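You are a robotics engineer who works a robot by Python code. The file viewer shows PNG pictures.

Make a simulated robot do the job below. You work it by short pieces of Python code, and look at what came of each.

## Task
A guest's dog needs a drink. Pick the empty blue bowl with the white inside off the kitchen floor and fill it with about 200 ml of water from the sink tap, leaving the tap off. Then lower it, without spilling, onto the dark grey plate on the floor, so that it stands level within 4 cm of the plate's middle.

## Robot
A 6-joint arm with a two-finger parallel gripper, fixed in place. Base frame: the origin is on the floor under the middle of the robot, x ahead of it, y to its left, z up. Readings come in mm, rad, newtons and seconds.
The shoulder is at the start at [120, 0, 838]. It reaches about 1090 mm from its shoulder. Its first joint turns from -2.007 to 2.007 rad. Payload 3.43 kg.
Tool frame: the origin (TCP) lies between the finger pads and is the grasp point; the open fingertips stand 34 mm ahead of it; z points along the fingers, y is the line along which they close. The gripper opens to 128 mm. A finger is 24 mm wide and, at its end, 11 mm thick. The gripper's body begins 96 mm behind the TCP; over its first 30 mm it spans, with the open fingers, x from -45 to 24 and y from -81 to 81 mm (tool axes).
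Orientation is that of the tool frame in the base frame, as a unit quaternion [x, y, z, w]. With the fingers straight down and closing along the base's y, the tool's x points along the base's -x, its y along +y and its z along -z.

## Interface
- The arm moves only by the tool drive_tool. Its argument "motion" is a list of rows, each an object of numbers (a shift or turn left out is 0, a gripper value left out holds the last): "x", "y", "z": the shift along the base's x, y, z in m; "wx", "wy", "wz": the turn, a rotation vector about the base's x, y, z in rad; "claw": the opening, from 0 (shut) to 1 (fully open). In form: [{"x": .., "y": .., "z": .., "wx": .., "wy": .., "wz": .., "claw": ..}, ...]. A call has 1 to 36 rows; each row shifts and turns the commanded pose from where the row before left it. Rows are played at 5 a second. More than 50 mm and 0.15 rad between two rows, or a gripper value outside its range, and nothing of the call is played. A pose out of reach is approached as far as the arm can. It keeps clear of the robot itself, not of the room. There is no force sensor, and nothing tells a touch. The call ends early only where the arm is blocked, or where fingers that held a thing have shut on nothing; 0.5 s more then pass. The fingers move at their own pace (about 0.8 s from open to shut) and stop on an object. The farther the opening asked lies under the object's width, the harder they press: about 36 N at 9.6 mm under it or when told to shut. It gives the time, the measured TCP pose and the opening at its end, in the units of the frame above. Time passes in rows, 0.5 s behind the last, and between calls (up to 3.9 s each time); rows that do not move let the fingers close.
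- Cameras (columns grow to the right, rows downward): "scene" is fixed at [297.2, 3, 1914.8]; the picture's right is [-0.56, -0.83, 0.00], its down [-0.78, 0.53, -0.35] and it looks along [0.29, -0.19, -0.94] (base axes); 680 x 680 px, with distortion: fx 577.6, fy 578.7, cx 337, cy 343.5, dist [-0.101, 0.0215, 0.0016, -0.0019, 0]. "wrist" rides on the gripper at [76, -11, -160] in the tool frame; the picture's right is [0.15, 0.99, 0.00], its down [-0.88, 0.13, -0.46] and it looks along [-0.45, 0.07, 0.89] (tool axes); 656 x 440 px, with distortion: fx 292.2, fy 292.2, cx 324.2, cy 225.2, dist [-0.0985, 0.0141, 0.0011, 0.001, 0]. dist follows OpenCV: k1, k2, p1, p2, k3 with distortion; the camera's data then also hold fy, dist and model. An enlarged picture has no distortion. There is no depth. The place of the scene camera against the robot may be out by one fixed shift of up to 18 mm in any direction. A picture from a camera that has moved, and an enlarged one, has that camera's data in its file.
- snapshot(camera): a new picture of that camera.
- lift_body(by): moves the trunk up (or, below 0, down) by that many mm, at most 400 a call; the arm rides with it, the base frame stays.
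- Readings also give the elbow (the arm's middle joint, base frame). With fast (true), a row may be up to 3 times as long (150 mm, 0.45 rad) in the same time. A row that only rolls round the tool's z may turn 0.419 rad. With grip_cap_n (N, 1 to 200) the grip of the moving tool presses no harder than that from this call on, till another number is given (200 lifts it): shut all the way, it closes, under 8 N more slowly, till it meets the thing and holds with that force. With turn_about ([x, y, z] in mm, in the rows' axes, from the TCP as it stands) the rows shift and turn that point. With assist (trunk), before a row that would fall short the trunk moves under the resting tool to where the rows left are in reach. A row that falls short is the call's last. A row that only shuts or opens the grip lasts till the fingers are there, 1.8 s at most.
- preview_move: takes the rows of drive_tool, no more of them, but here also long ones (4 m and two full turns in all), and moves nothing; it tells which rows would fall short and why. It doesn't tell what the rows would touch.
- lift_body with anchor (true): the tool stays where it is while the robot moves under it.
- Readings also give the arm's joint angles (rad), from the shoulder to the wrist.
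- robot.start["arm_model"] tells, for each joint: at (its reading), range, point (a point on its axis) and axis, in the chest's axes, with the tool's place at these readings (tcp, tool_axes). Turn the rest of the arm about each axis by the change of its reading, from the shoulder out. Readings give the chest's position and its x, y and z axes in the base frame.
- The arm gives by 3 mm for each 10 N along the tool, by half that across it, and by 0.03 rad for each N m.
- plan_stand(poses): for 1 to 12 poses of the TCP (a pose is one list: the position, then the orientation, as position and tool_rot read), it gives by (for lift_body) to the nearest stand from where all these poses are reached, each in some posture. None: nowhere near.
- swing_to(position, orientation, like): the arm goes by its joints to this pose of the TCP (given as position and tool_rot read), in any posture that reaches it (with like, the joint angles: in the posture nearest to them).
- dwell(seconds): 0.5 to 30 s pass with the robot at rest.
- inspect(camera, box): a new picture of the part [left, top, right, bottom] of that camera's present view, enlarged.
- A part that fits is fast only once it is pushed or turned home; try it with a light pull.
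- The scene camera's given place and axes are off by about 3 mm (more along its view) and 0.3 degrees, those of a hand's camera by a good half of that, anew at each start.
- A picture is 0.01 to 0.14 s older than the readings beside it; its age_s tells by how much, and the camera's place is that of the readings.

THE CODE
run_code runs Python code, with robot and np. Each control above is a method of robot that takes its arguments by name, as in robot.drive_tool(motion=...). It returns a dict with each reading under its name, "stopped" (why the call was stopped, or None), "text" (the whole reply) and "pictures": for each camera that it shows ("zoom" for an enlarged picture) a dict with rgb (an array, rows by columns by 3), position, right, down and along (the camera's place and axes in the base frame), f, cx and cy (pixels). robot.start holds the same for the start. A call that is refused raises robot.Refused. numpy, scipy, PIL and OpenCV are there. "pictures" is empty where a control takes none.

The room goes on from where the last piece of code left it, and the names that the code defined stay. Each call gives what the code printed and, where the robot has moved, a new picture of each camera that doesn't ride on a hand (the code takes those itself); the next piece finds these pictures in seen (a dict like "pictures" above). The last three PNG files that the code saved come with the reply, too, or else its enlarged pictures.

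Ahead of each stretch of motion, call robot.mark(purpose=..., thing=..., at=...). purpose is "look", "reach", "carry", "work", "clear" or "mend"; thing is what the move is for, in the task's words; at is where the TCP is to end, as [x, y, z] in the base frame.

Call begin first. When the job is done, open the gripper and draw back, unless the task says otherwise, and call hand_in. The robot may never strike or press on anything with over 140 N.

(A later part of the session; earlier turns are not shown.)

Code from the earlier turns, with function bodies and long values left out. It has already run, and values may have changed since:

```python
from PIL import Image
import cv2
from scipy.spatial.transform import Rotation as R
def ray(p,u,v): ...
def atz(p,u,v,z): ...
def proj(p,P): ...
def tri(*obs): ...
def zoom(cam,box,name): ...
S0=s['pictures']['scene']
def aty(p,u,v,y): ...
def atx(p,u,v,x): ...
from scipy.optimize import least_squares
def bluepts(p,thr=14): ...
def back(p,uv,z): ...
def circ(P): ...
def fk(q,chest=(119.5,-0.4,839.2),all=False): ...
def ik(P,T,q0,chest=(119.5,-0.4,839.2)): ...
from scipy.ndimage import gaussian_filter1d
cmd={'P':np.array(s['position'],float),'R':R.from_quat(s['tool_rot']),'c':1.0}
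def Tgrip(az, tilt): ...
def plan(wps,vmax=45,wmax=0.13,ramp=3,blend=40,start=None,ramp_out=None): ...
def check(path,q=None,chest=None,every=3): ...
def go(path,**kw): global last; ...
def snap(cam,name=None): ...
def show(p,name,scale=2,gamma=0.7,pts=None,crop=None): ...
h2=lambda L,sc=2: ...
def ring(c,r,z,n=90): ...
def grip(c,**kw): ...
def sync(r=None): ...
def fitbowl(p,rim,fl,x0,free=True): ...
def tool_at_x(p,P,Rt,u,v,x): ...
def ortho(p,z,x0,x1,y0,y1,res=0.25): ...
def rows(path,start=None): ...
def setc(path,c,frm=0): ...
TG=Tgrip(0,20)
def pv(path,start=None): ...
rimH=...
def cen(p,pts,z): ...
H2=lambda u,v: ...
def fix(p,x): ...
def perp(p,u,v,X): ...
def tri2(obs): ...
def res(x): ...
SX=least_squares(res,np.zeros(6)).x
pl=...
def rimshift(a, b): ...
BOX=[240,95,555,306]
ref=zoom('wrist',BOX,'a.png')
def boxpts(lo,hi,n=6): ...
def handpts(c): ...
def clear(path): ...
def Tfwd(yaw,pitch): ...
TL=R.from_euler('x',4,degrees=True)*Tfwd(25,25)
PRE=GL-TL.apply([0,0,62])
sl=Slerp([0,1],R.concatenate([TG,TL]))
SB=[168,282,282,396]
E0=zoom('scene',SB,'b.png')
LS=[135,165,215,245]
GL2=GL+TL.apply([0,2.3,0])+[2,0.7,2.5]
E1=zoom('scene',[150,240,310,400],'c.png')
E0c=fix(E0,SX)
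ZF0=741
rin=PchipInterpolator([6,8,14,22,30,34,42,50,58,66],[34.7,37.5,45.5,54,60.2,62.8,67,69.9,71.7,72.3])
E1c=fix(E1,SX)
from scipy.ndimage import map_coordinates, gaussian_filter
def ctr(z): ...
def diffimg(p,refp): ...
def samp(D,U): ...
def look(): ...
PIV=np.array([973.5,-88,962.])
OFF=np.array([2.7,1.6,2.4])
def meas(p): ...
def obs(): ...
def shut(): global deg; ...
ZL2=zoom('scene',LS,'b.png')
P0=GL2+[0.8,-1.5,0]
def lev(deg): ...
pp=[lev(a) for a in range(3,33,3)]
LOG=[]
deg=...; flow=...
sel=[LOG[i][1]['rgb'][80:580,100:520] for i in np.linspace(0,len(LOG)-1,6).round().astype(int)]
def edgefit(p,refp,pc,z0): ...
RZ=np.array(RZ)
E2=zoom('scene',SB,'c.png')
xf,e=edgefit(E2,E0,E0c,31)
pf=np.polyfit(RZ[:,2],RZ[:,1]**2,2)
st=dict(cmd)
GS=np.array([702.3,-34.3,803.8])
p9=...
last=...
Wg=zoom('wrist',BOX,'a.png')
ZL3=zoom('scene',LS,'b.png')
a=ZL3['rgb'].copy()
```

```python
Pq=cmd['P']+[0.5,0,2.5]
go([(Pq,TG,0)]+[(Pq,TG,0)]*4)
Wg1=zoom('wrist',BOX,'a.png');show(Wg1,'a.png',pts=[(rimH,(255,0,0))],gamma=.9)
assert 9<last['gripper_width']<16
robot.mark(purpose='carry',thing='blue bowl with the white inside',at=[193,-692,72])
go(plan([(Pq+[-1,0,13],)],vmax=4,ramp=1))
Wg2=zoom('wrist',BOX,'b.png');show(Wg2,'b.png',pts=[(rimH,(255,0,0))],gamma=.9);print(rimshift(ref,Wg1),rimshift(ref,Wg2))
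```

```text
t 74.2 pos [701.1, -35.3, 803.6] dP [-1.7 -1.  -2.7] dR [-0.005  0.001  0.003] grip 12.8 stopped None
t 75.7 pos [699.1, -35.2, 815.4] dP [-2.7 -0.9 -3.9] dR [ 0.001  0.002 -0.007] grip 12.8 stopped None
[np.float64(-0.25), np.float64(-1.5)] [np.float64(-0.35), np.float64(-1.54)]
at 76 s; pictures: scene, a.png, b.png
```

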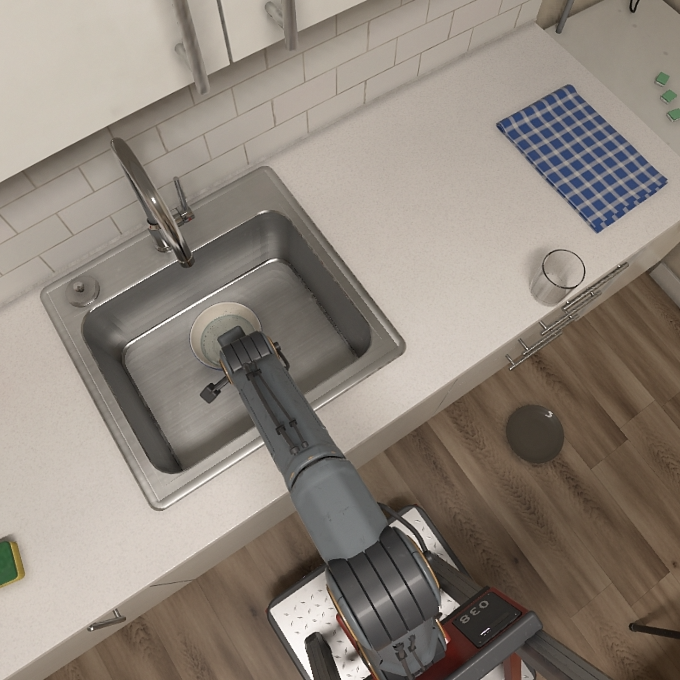

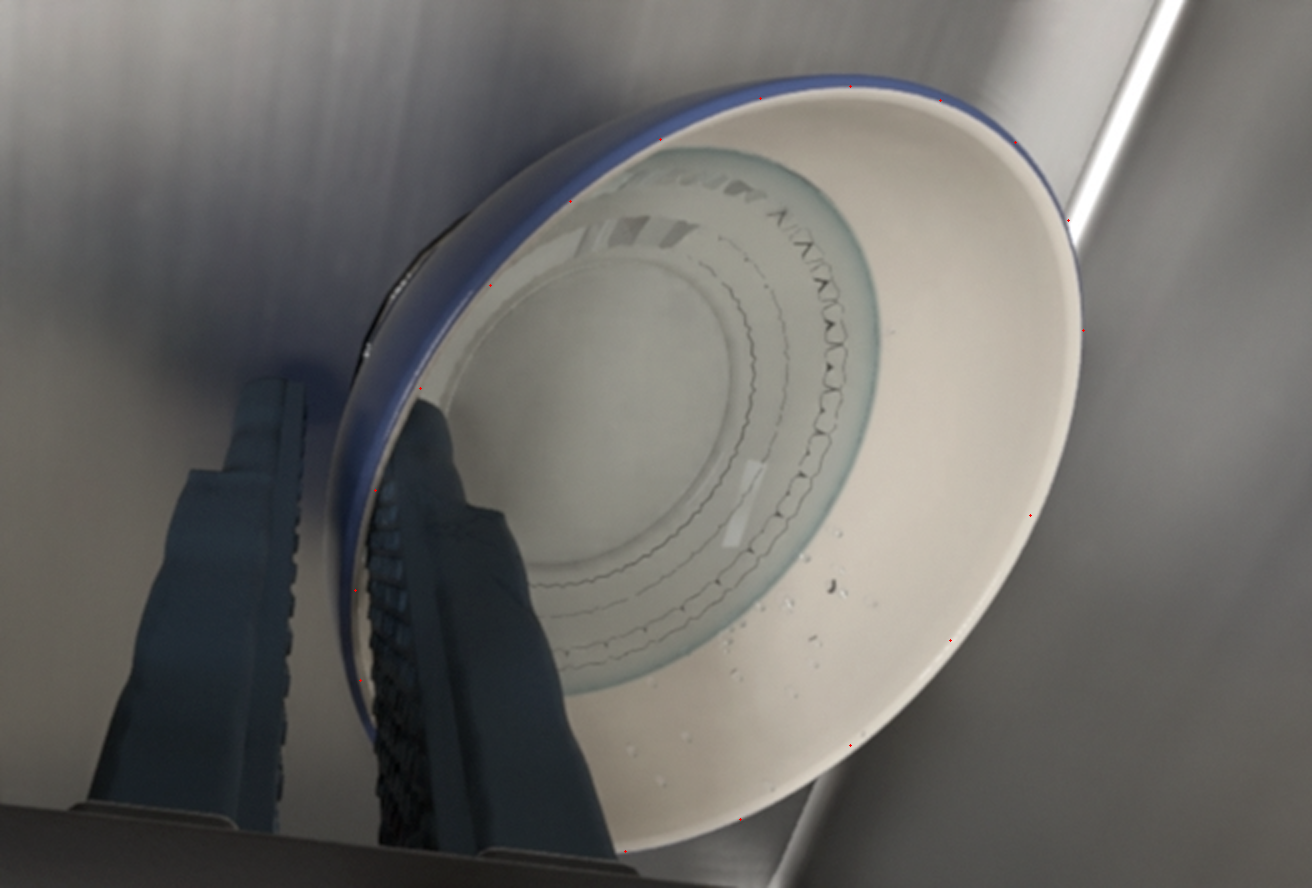

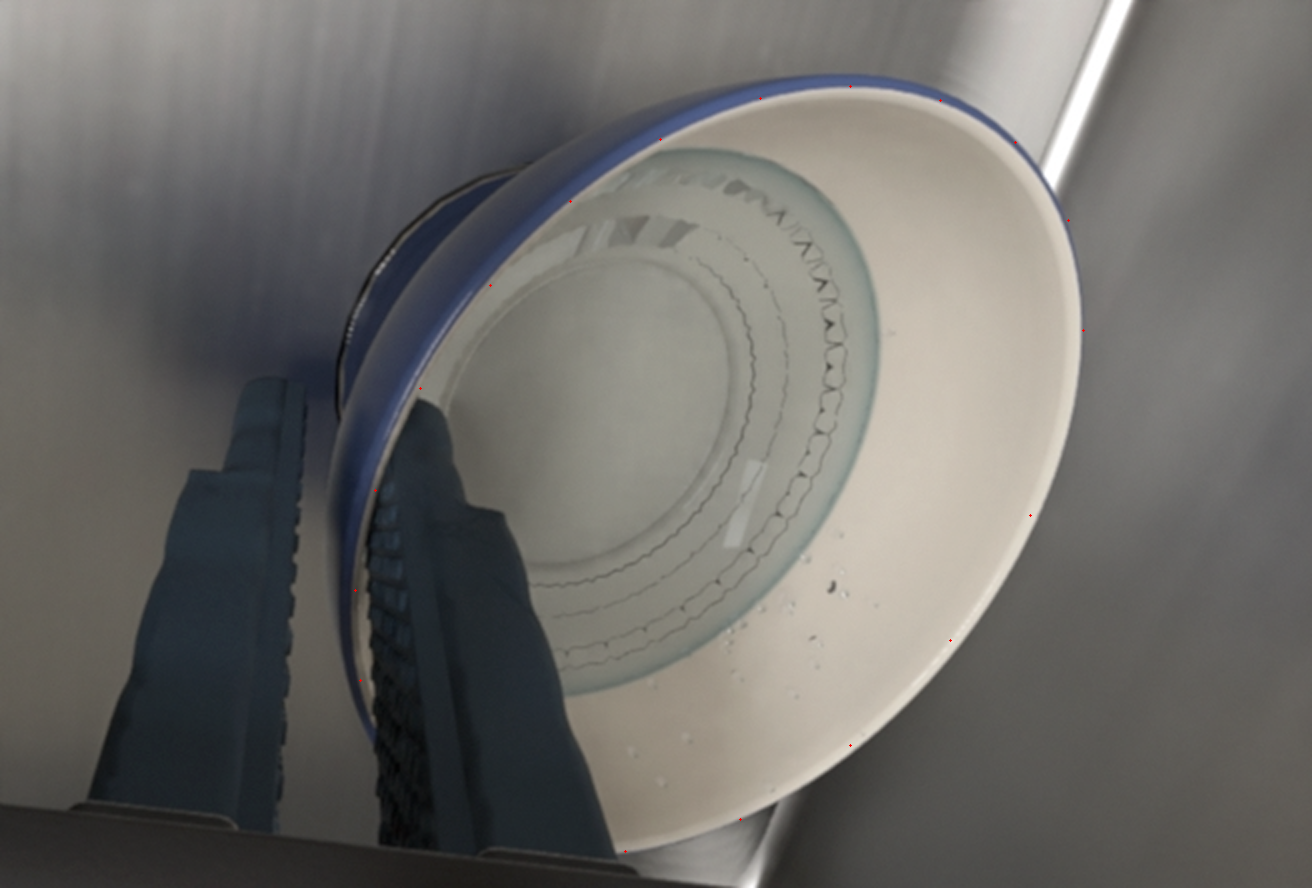

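```python
PC=np.array([236.,-753.]);AZ=-55
def tcp_for(c,az,z): return np.array([c[0]-75*np.cos(np.radians(az)),c[1]-75*np.sin(np.radians(az)),z])
pA=plan([((690,-35,930),),((672,-45,1040),Tgrip(0,20)),((540,-280,1040),Tgrip(-12,20)),((340,-395,1040),Tgrip(-27,20)),((225,-500,1030),Tgrip(-38,20))],vmax=30,ramp=4,ramp_out=4,blend=35)
qA=check(pA,every=3);clear(pA);pv(pA)
stB=dict(P=pA[-1][0],R=pA[-1][1],c=0)
pB=plan([((205,-600,900),Tgrip(-46,20)),(tcp_for(PC,AZ,500),Tgrip(AZ,20)),(tcp_for(PC,AZ,135),Tgrip(AZ,20))],vmax=31,ramp=4,ramp_out=5,blend=50,start=stB)
pC=plan([(tcp_for(PC,AZ,66),)],vmax=15,start=dict(P=pB[-1][0],R=pB[-1][1],c=0))
check(pB+pC,q=qA,every=3);print(len(pA),len(pB))
allp=(pA+pB+pC);pv(allp[::3]+[allp[-1]])
TGi=TG.inv()
o=[]
for p,r,c in pA+pB[:14]:
    b=p+(r*TGi).apply([75,0,-62]);o.append((b.round(0).tolist(),int(np.hypot(b[0]-463,b[1]+593)-76-38)))
print(o)
zoom('scene',SB,'c.png');
```

```text
0 [701. -34. 825.] [0.07 0.18 1.94 0.04 0.68 1.48] err 0.0 elbow [ 236.   -8. 1244.] wrist [ 615.  -34. 1061.]
3 [695. -35. 878.] [0.07 0.12 1.88 0.03 0.8  1.48] err 0.0 elbow [ 211.   -6. 1250.] wrist [ 610.  -35. 1114.]
6 [684. -39. 966.] [0.08 0.05 1.75 0.03 1.   1.48] err 0.0 elbow [ 181.   -5. 1256.] wrist [ 598.  -39. 1202.]
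9 [ 657.  -73. 1036.] [ 0.16 -0.02  1.65  0.05  1.16  1.43] err 0.0 elbow [ 154.   -5. 1259.] wrist [ 571.  -71. 1272.]
12 [ 613. -150. 1040.] [ 0.34 -0.07  1.7   0.09  1.17  1.31] err 0.0 elbow [ 129.   -3. 1260.] wrist [ 528. -142. 1276.]
15 [ 569. -227. 1040.] [ 0.53 -0.1   1.73  0.13  1.19  1.17] err 0.0 elbow [ 121.    0. 1260.] wrist [ 485. -213. 1276.]
18 [ 512. -294. 1040.] [ 0.73 -0.12  1.75  0.17  1.2   1.05] err 0.0 elbow [ 113.    7. 1260.] wrist [ 429. -273. 1276.]
21 [ 436. -340. 1040.] [ 0.92 -0.17  1.8   0.2   1.22  0.95] err 0.0 elbow [ 101.   26. 1259.] wrist [ 355. -311. 1276.]
24 [ 360. -385. 1040.] [ 1.14 -0.19  1.81  0.23  1.25  0.84] err 0.0 elbow [ 104.   34. 1258.] wrist [ 282. -348. 1275.]
27 [ 290. -440. 1036.] [ 1.33 -0.13  1.77  0.25  1.26  0.75] err 0.0 elbow [ 117.   15. 1260.] wrist [ 217. -395. 1272.]
30 [ 238. -488. 1031.] [ 1.46 -0.05  1.71  0.27  1.26  0.7 ] err 0.0 elbow [ 122.  -17. 1260.] wrist [ 169. -437. 1267.]
32 [ 225. -500. 1030.] [ 1.49 -0.03  1.69  0.27  1.26  0.69] err 0.0 elbow [ 122.  -27. 1259.] wrist [ 157. -447. 1266.]
clear (neck,counter,wall) [(111, 20, 291), (108, 23, 292), (96, 25, 294), (80, 29, 297), (66, 45, 300), (59, 74, 304), (53, 94, 308), (50, 97, 314), (58, 99, 322), (73, 97, 335), (94, 86, 349), (118, 78, 363), (145, 78, 377), (172, 78, 391), (201, 78, 405), (230, 78, 420), (259, 78, 435), (289, 78, 454), (315, 78, 476), (341, 78, 500), (367, 78, 525), (393, 78, 551), (420, 78, 576), (446, 78, 601), (472, 78, 626), (498, 79, 651), (524, 86, 673), (550, 108, 696), (576, 130, 718), (597, 148, 735), (613, 161, 748), (624, 170, 757), (629, 174, 762)]
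33 every row is in reach
0 [ 224. -504. 1025.] [ 1.49 -0.03  1.69  0.27  1.25  0.69] err 0.0 elbow [ 123.  -30. 1259.] wrist [ 157. -451. 1261.]
3 [ 218. -537.  982.] [1.5  0.05 1.71 0.27 1.15 0.7 ] err 0.0 elbow [ 124.  -61. 1255.] wrist [ 153. -481. 1217.]
6 [ 208. -588.  905.] [1.52 0.19 1.72 0.28 0.98 0.71] err 0.0 elbow [ 126. -118. 1243.] wrist [ 147. -527. 1141.]
9 [ 203. -618.  819.] [1.53 0.32 1.77 0.31 0.81 0.69] err 0.0 elbow [ 128. -169. 1224.] wrist [ 145. -555. 1055.]
12 [ 200. -639.  729.] [1.53 0.46 1.79 0.36 0.64 0.65] err 0.0 elbow [ 130. -221. 1197.] wrist [ 144. -574.  965.]
15 [ 197. -660.  639.] [1.53 0.62 1.77 0.43 0.5  0.59] err 0.0 elbow [ 131. -277. 1156.] wrist [ 144. -592.  875.]
18 [ 195. -679.  549.] [1.53 0.8  1.71 0.53 0.39 0.51] err 0.0 elbow [ 133. -330. 1100.] wrist [ 144. -610.  785.]
21 [ 193. -690.  458.] [1.53 0.99 1.62 0.69 0.3  0.36] err 0.0 elbow [ 134. -372. 1035.] wrist [ 144. -620.  694.]
24 [ 193. -692.  365.] [1.53 1.17 1.52 0.9  0.24 0.14] err 0.0 elbow [ 135. -403.  962.] wrist [ 144. -621.  601.]
27 [ 193. -692.  273.] [ 1.53  1.37  1.37  1.06  0.21 -0.03] err 0.0 elbow [ 136. -419.  880.] wrist [ 144. -621.  509.]
30 [ 193. -692.  186.] [ 1.53  1.58  1.16  1.06  0.21 -0.02] err 0.0 elbow [ 136. -419.  792.] wrist [ 144. -621.  422.]
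33 [ 193. -692.  140.] [1.53 1.7  1.01 0.97 0.23 0.07] err 0.0 elbow [ 136. -410.  741.] wrist [ 144. -621.  376.]
36 [ 193. -692.  125.] [1.53 1.75 0.95 0.92 0.23 0.11] err 0.0 elbow [ 136. -405.  723.] wrist [ 144. -621.  361.]
39 [ 193. -692.   87.] [1.53 1.87 0.78 0.78 0.27 0.26] err 0.0 elbow [ 135. -388.  674.] wrist [ 144. -621.  323.]
42 [ 193. -692.   66.] [1.53 1.95 0.66 0.69 0.3  0.36] err 0.0 elbow [ 134. -374.  644.] wrist [ 144. -621.  302.]
33 35
27 every row is in reach
[([776.0, -34.0, 763.0], 526), ([775.0, -34.0, 775.0], 525), ([773.0, -35.0, 793.0], 524), ([770.0, -35.0, 816.0], 523), ([767.0, -35.0, 846.0], 521), ([763.0, -37.0, 875.0], 518), ([759.0, -39.0, 904.0], 514), ([754.0, -43.0, 933.0], 508), ([745.0, -52.0, 959.0], 495), ([732.0, -75.0, 974.0], 469), ([717.0, -102.0, 977.0], 438), ([702.0, -130.0, 978.0], 407), ([688.0, -157.0, 978.0], 376), ([673.0, -185.0, 978.0], 345), ([658.0, -212.0, 978.0], 314), ([643.0, -239.0, 978.0], 282), ([627.0, -266.0, 978.0], 251), ([608.0, -291.0, 978.0], 220), ([585.0, -312.0, 978.0], 192), ([559.0, -331.0, 978.0], 165), ([533.0, -348.0, 978.0], 140), ([507.0, -365.0, 978.0], 117), ([480.0, -382.0, 978.0], 97), ([454.0, -400.0, 978.0], 79), ([427.0, -418.0, 978.0], 65), ([402.0, -437.0, 977.0], 53), ([378.0, -458.0, 975.0], 45), ([354.0, -480.0, 974.0], 42), ([331.0, -502.0, 972.0], 46), ([312.0, -520.0, 970.0], 53), ([298.0, -533.0, 969.0], 61), ([289.0, -542.0, 968.0], 67), ([284.0, -546.0, 968.0], 70), ([283.0, -550.0, 963.0], 70), ([281.0, -558.0, 953.0], 71), ([278.0, -570.0, 939.0], 72), ([274.0, -586.0, 920.0], 74), ([269.0, -606.0, 895.0], 80), ([265.0, -624.0, 870.0], 86), ([261.0, -641.0, 843.0], 94), ([257.0, -655.0, 815.0], 100), ([255.0, -665.0, 786.0], 106), ([253.0, -674.0, 757.0], 110), ([251.0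, -682.0, 727.0], 115), ([250.0, -689.0, 697.0], 119), ([248.0, -696.0, 667.0], 124), ([247.0, -704.0, 637.0], 129)]
at 76 s; pictures: scene, c.png
```

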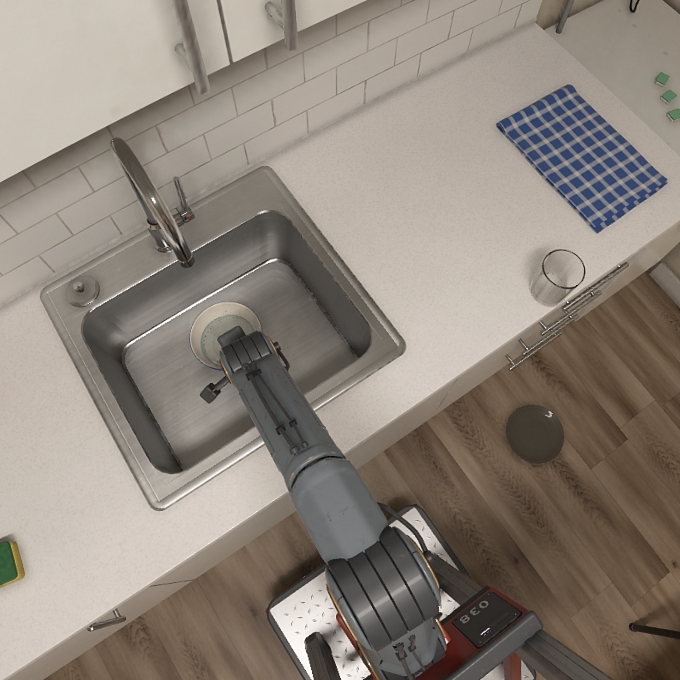

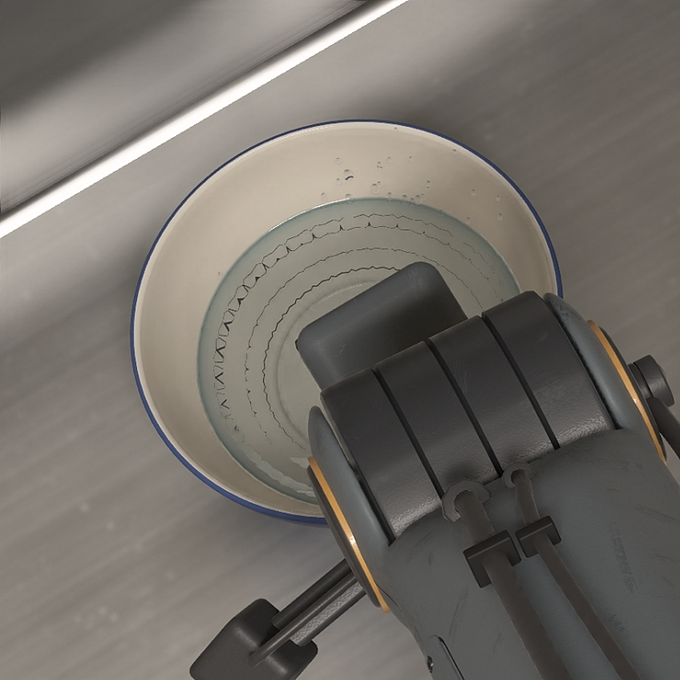

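```python
go(pA)
Wc=zoom('wrist',BOX,'a.png');sh=rimshift(Wg2,Wc);print(sh)
if not last['stopped'] and abs(last['gripper_width']-12.8)<1 and max(abs(np.array(sh)))<3 and np.linalg.norm(np.array(last['position'])-cmd['P'])<8 and pv(pB):
    go(pB)
    Wd=zoom('wrist',BOX,'c.png');print(rimshift(Wg2,Wd))
    W14=snap('wrist');show(W14,'b.png',gamma=.7,pts=[(proj(W14,ring(PC,99,20)),(255,0,0))])
    Sd=zoom('scene',[480,380,594,494],'c.png')
```

```text
t 82.6 pos [221.9, -501.6, 1027.8] dP [-3.1 -1.6 -2.2] dR [0.006 0.001 0.001] grip 12.8 stopped None
[np.float64(-0.78), np.float64(0.12)]
35 every row is in reach
t 90.7 pos [192.1, -692.8, 133.4] dP [-0.9 -1.2 -1.6] dR [-0.001  0.     0.002] grip 12.8 stopped None
[np.float64(-0.02), np.float64(1.07)]
at 91 s; pictures: scene, a.png, b.png, c.png
```

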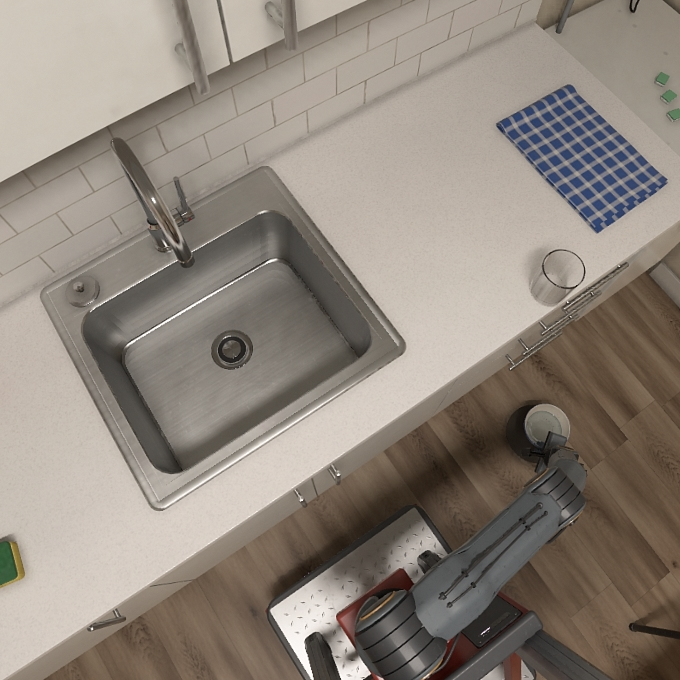

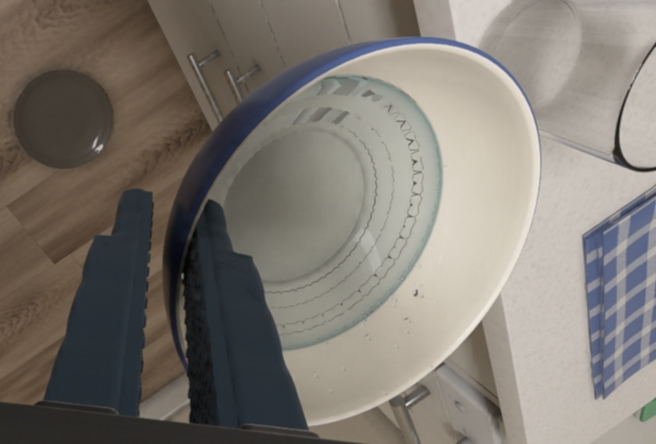

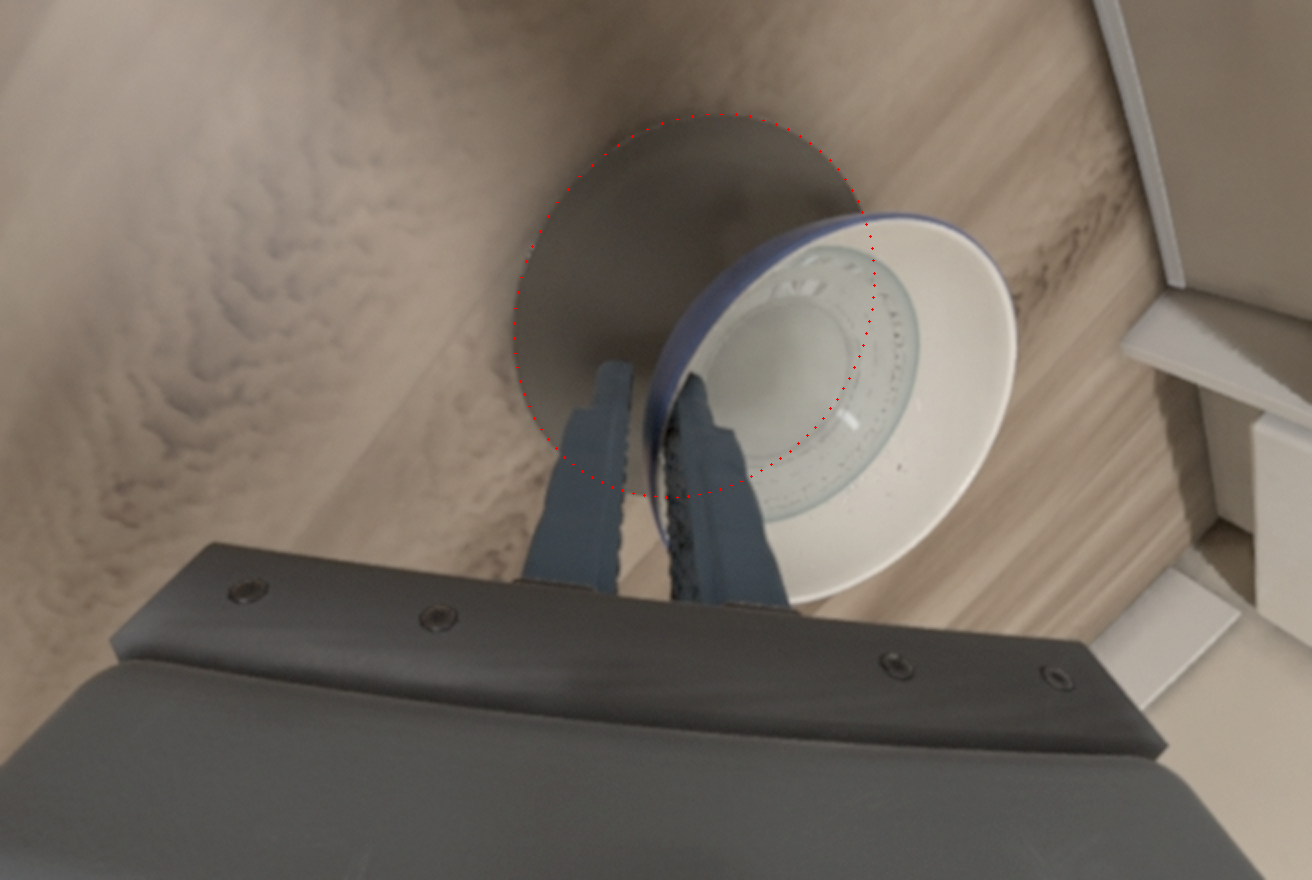

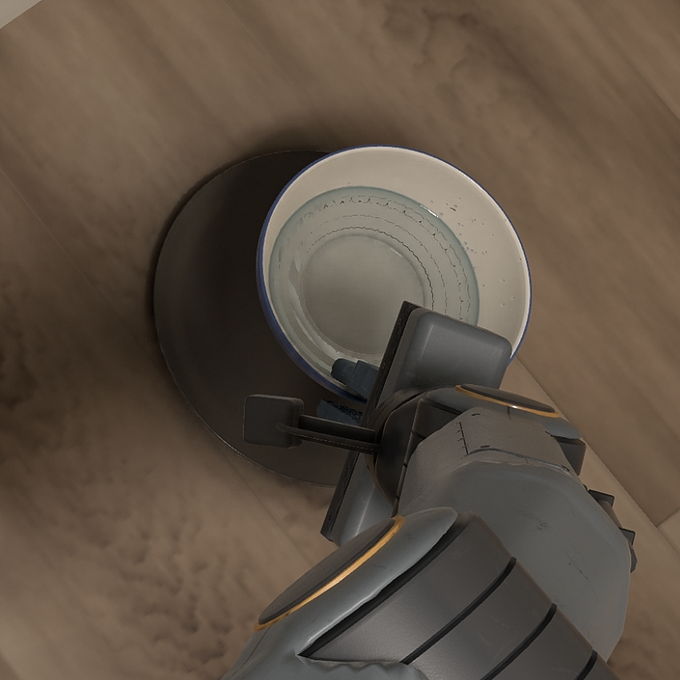

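```python
T0=tcp_for(PC+[1.8,0],AZ,0);TP=Tgrip(AZ,20)
def dev():
    return (np.array(last['position'])-cmd['P'])[2],(R.from_quat(last['tool_rot'])*cmd['R'].inv()).as_rotvec()@TP.apply([1,0,0])
go(plan([(T0+[0,0,75],)],vmax=14,ramp=1,ramp_out=4));d0=dev();print(d0)
zc=75
while d0[0]<0.8 and zc>65:
    zc-=2.5;go([(T0+[0,0,zc],TP,0)]);d=dev();print(d)
    if d[0]>max(0.3,d0[0]+2) or d[1]<-0.009 or last['stopped']: break
We=zoom('wrist',BOX,'a.png');print(rimshift(Wd,We));zoom('scene',[480,380,594,494],'c.png');
```

```text
t 93.1 pos [194.5, -691.9, 73.1] dP [-0.3 -0.3 -1.9] dR [-0.001  0.     0.002] grip 12.8 stopped None
(np.float64(-1.9000000000000057), np.float64(-0.0005871197948188053))
t 93.7 pos [192.5, -692.1, 69.9] dP [-2.3 -0.5 -2.6] dR [-0.001  0.     0.002] grip 12.8 stopped None
(np.float64(-2.5999999999999943), np.float64(-0.000587119794818836))
t 94.2 pos [192.9, -692.9, 70.7] dP [-1.9 -1.3  0.7] dR [-0.008 -0.005  0.004] grip 12.8 stopped None
(np.float64(0.7000000000000028), np.float64(-0.009510173521804615))
[np.float64(0.09), np.float64(-0.66)]
at 94 s; pictures: scene, a.png, c.png
```

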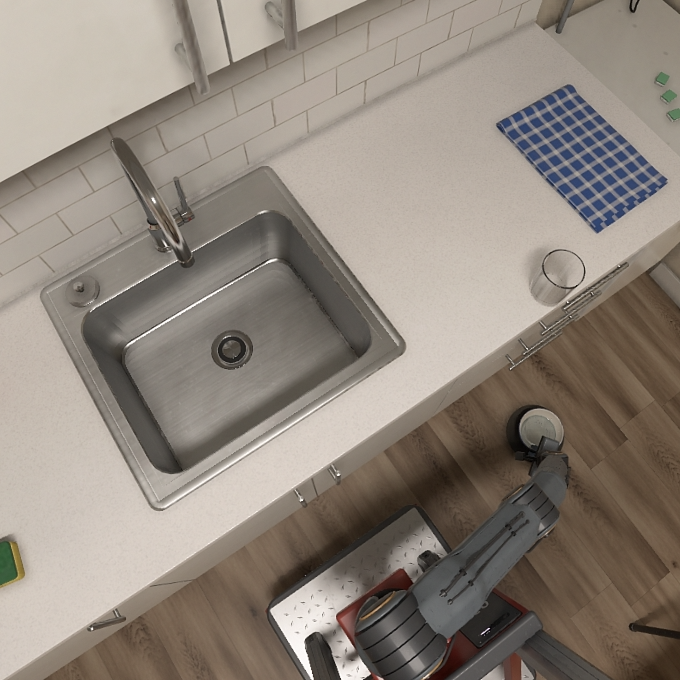

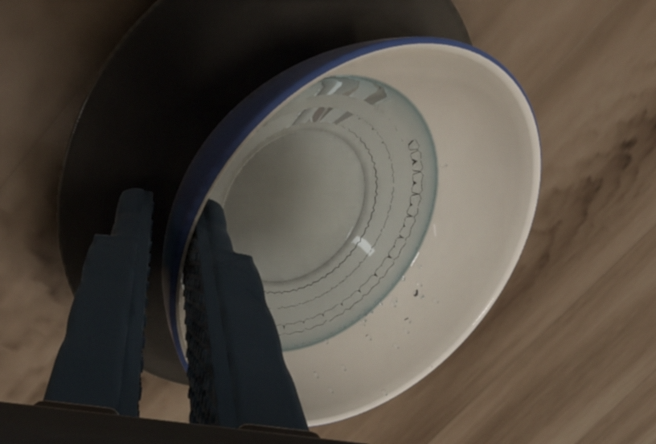

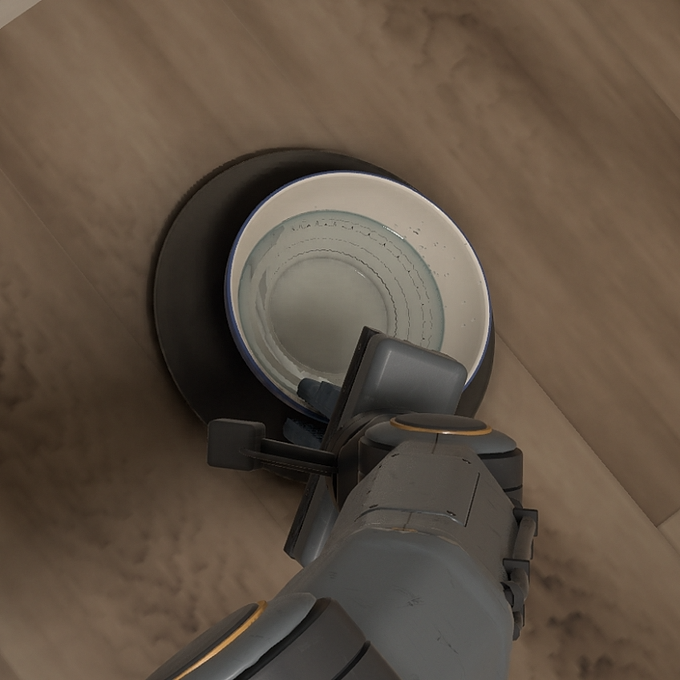

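```python
up=-Tgrip(AZ,15).apply([0,0,1]);st=dict(cmd);st['c']=0.28
END=cmd['P']+up*70+np.array([-35,75,130])
pE=plan([(cmd['P']+up*70,),(END,)],vmax=35,ramp=3,ramp_out=2,blend=15,start=st)
k=next(i for i,p in enumerate(pE) if p[0][2]>140);pE=setc(pE,1.0,k)
assert pv(pE,st)
robot.mark(purpose='clear',thing='blue bowl with the white inside',at=END.round(0).tolist())
grip(0.28)
if last['gripper_width']<30: last=robot.dwell(seconds=0.5)
assert last['gripper_width']>30
go(pE)
Sf=zoom('scene',[480,380,594,494],'a.png');Sfc=fix(Sf,SX)
b=bluepts(Sf)[::6];print('bowl',circ(back(Sfc,b,73)),'plate',circ(back(Sfc,pl,20)))
show(Sf,'a.png',scale=1,gamma=.8,pts=[(pl,(255,0,0))])
Wf=snap('wrist');u,v=proj(Wf,[*PC,40])[0];print(u,v)
Wf=zoom('wrist',[int(u-120),int(v-81),int(u+120),int(v+81)],'b.png');show(Wf,'b.png',pts=[(proj(Wf,ring(PC,99,20)),(255,0,0)),(proj(Wf,ring(PC,74,74)),(0,255,0)),(proj(Wf,ring(PC,60.5,41)),(0,0,255))])
zoom('scene',[100,130,380,410],'c.png');
```

```text
9 every row is in reach
t 95.2 pos [193.3, -694.9, 67.7] dP [-1.5 -3.3 -2.3] dR [-0.002 -0.001 -0.005] grip 35.7 stopped None
t 98.2 pos [147.0, -604.9, 263.9] dP [-2.4 -3.2 -3.7] dR [-0.002  0.006 -0.004] grip 127.9 stopped None
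bowl [ 235.637 -757.002   74.566    1.898] plate [ 238.113 -753.543   99.031    0.662]
383.4602265444335 153.0091660381532
at 98 s; pictures: scene, a.png, b.png, c.png
```

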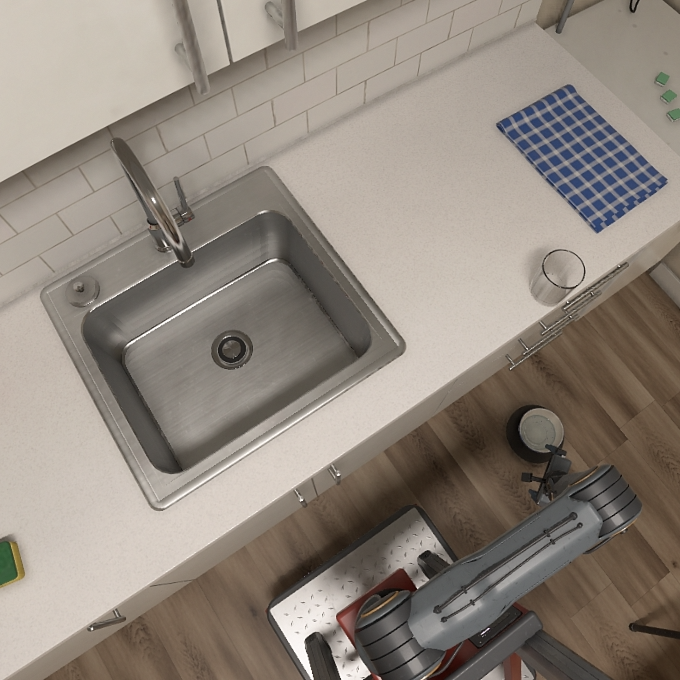

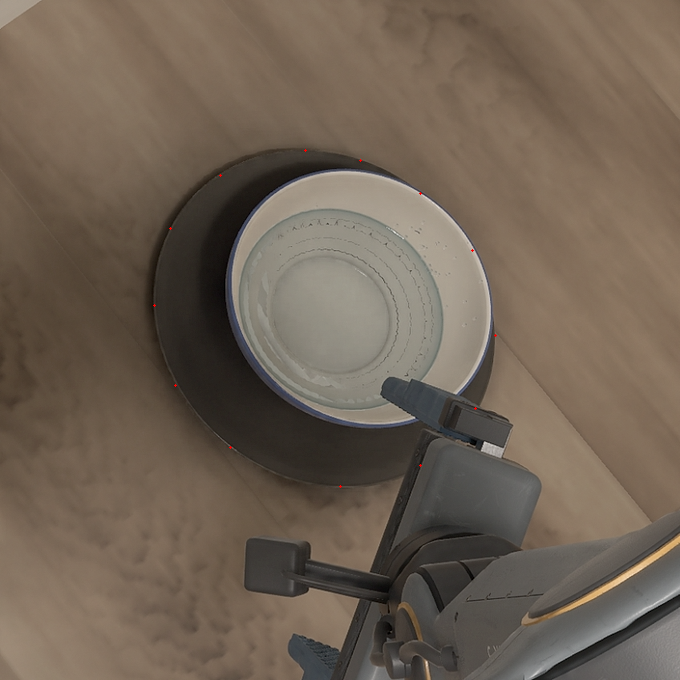

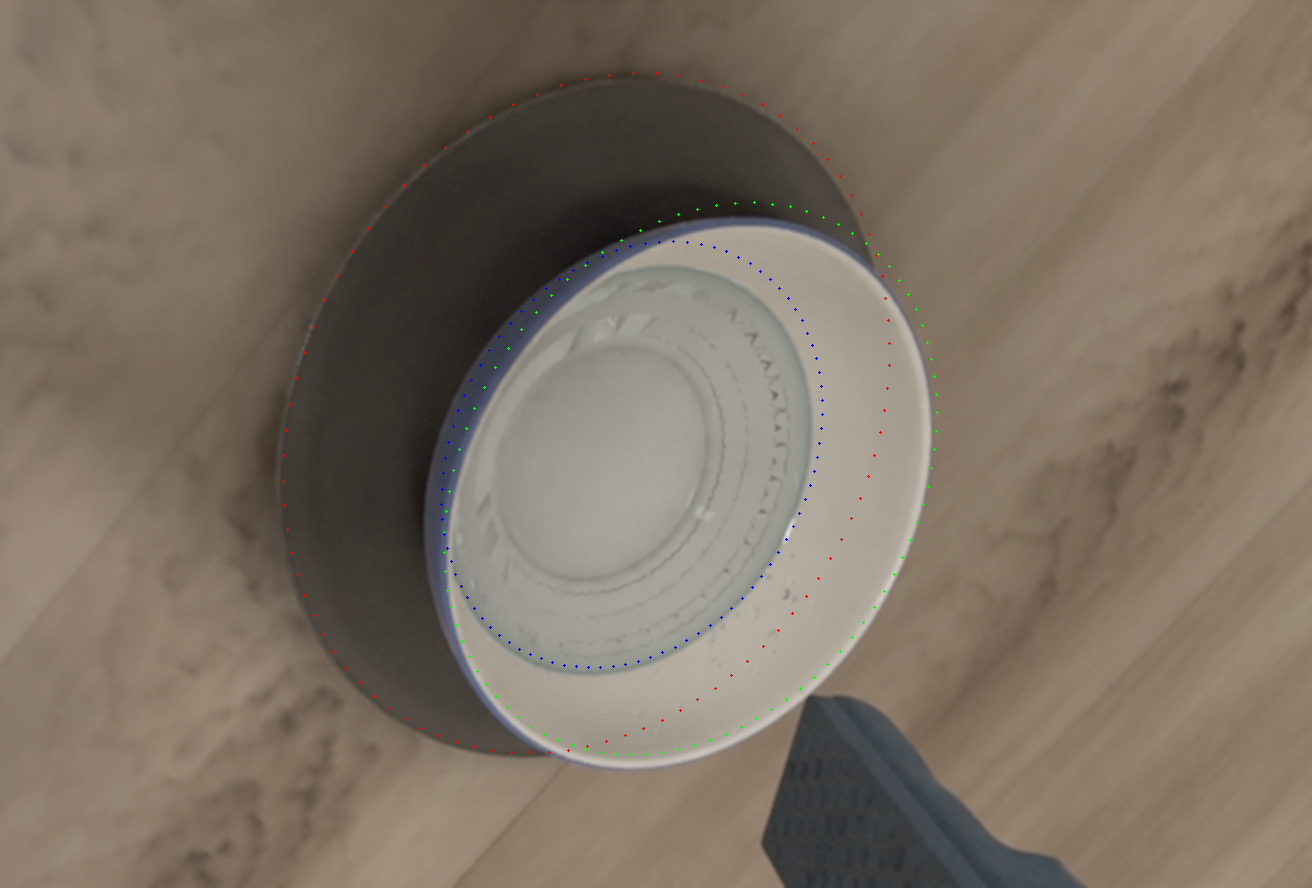

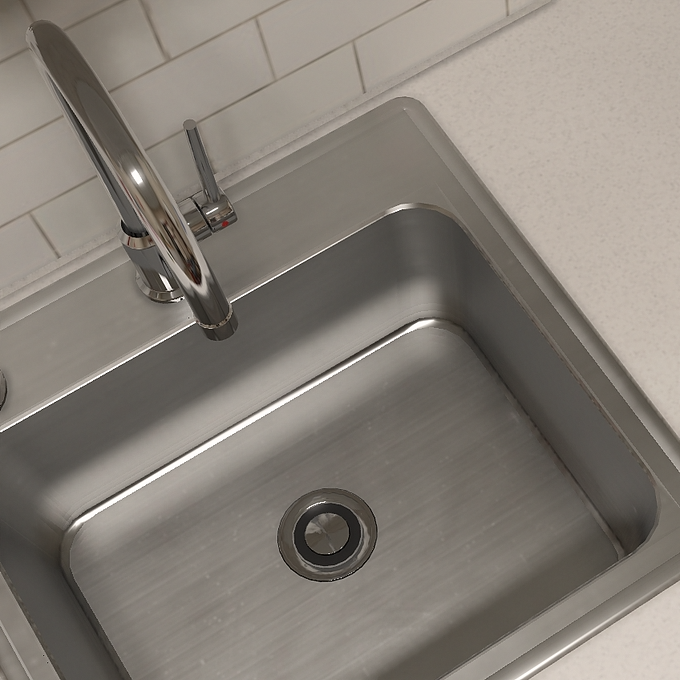

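```python
rimF=h2([(750,225),(680,236),(610,269),(540,332),(485,415),(453,500),(448,590),(475,680),(540,744),(630,768),(720,748),(800,698),(880,608),(925,500),(928,380),(890,287),(825,240)])
flF=h2([(620,346),(680,372),(707,440),(690,515),(640,565),(580,579),(520,550),(495,480),(515,405),(560,362)])
watF=h2([(660,266),(720,277),(775,320),(806,380),(813,450),(795,530),(750,600),(680,654),(590,674),(520,655),(470,600),(605,279)])
c=circ(back(Wf,rimF,74));print('rim',c)
print('tilt fit (rim only)',fitbowl(Wf,rimF,[],[236,-755,8]))
for zz in (37,38,39,40,41,42): print(zz-8,circ(back(Wf,watF,zz)))
rimG=h2([(860,87),(770,99),(680,134),(580,202),(500,283),(430,385),(382,500),(365,600),(372,700),(420,792),(760,826),(860,762),(970,655),(1055,515),(1099,330),(1085,225),(1030,143),(950,99)])
watG=h2([(730,141),(810,164),(870,222),(903,320),(893,430),(850,525),(780,610),(690,674),(440,679),(390,625)])
print('before rim',circ(back(Wg,rimG,807)))
for zz in (771,772,773,774,775): print(zz-741,circ(back(Wg,watG,zz)))
```

```text
rim [ 233.089 -756.621   73.524    0.312]
tilt fit (rim only) (array([ 233.247, -756.736,    7.147,    0.01 ,   -0.   ]), np.float64(0.23984410647557575))
29 [ 233.581 -759.725   59.22     0.735]
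30 [ 233.413 -759.041   59.06     0.733]
31 [ 233.245 -758.357   58.9      0.731]
32 [ 233.076 -757.673   58.741    0.729]
33 [ 232.908 -756.989   58.581    0.727]
34 [ 232.74  -756.305   58.421    0.725]
before rim [775.842 -36.016  74.37    0.57 ]
30 [778.027 -37.371  62.09    0.311]
31 [777.206 -36.919  61.735   0.309]
32 [776.385 -36.468  61.38    0.308]
33 [775.564 -36.016  61.025   0.306]
34 [774.742 -35.564  60.67    0.304]
at 98 s; pictures: none, as the robot has not moved
```

```python
rimK=h2([(850,88),(760,100),(660,141),(571,204),(492,287),(422,390),(377,490),(357,590),(362,680),(625,852),(740,820),(850,746),(950,641),(1030,515),(1081,330),(1065,222),(1012,144),(938,102)])
watK=h2([(695,149),(760,159),(820,196),(863,262),(880,345),(868,440),(830,528),(770,602),(680,662),(580,693)])
print(circ(back(Wg2,rimK,819)))
for zz in (783,784,785,786,787): print(zz-753,circ(back(Wg2,watK,zz)))
```

```text
[775.194 -37.445  73.802   0.97 ]
30 [778.081 -38.994  60.039   0.909]
31 [777.275 -38.545  59.703   0.904]
32 [776.469 -38.095  59.367   0.899]
33 [775.664 -37.645  59.031   0.894]
34 [774.858 -37.196  58.695   0.889]
at 98 s; pictures: none, as the robot has not moved
```

Request:
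hand_in()

```text
Handed in.
```

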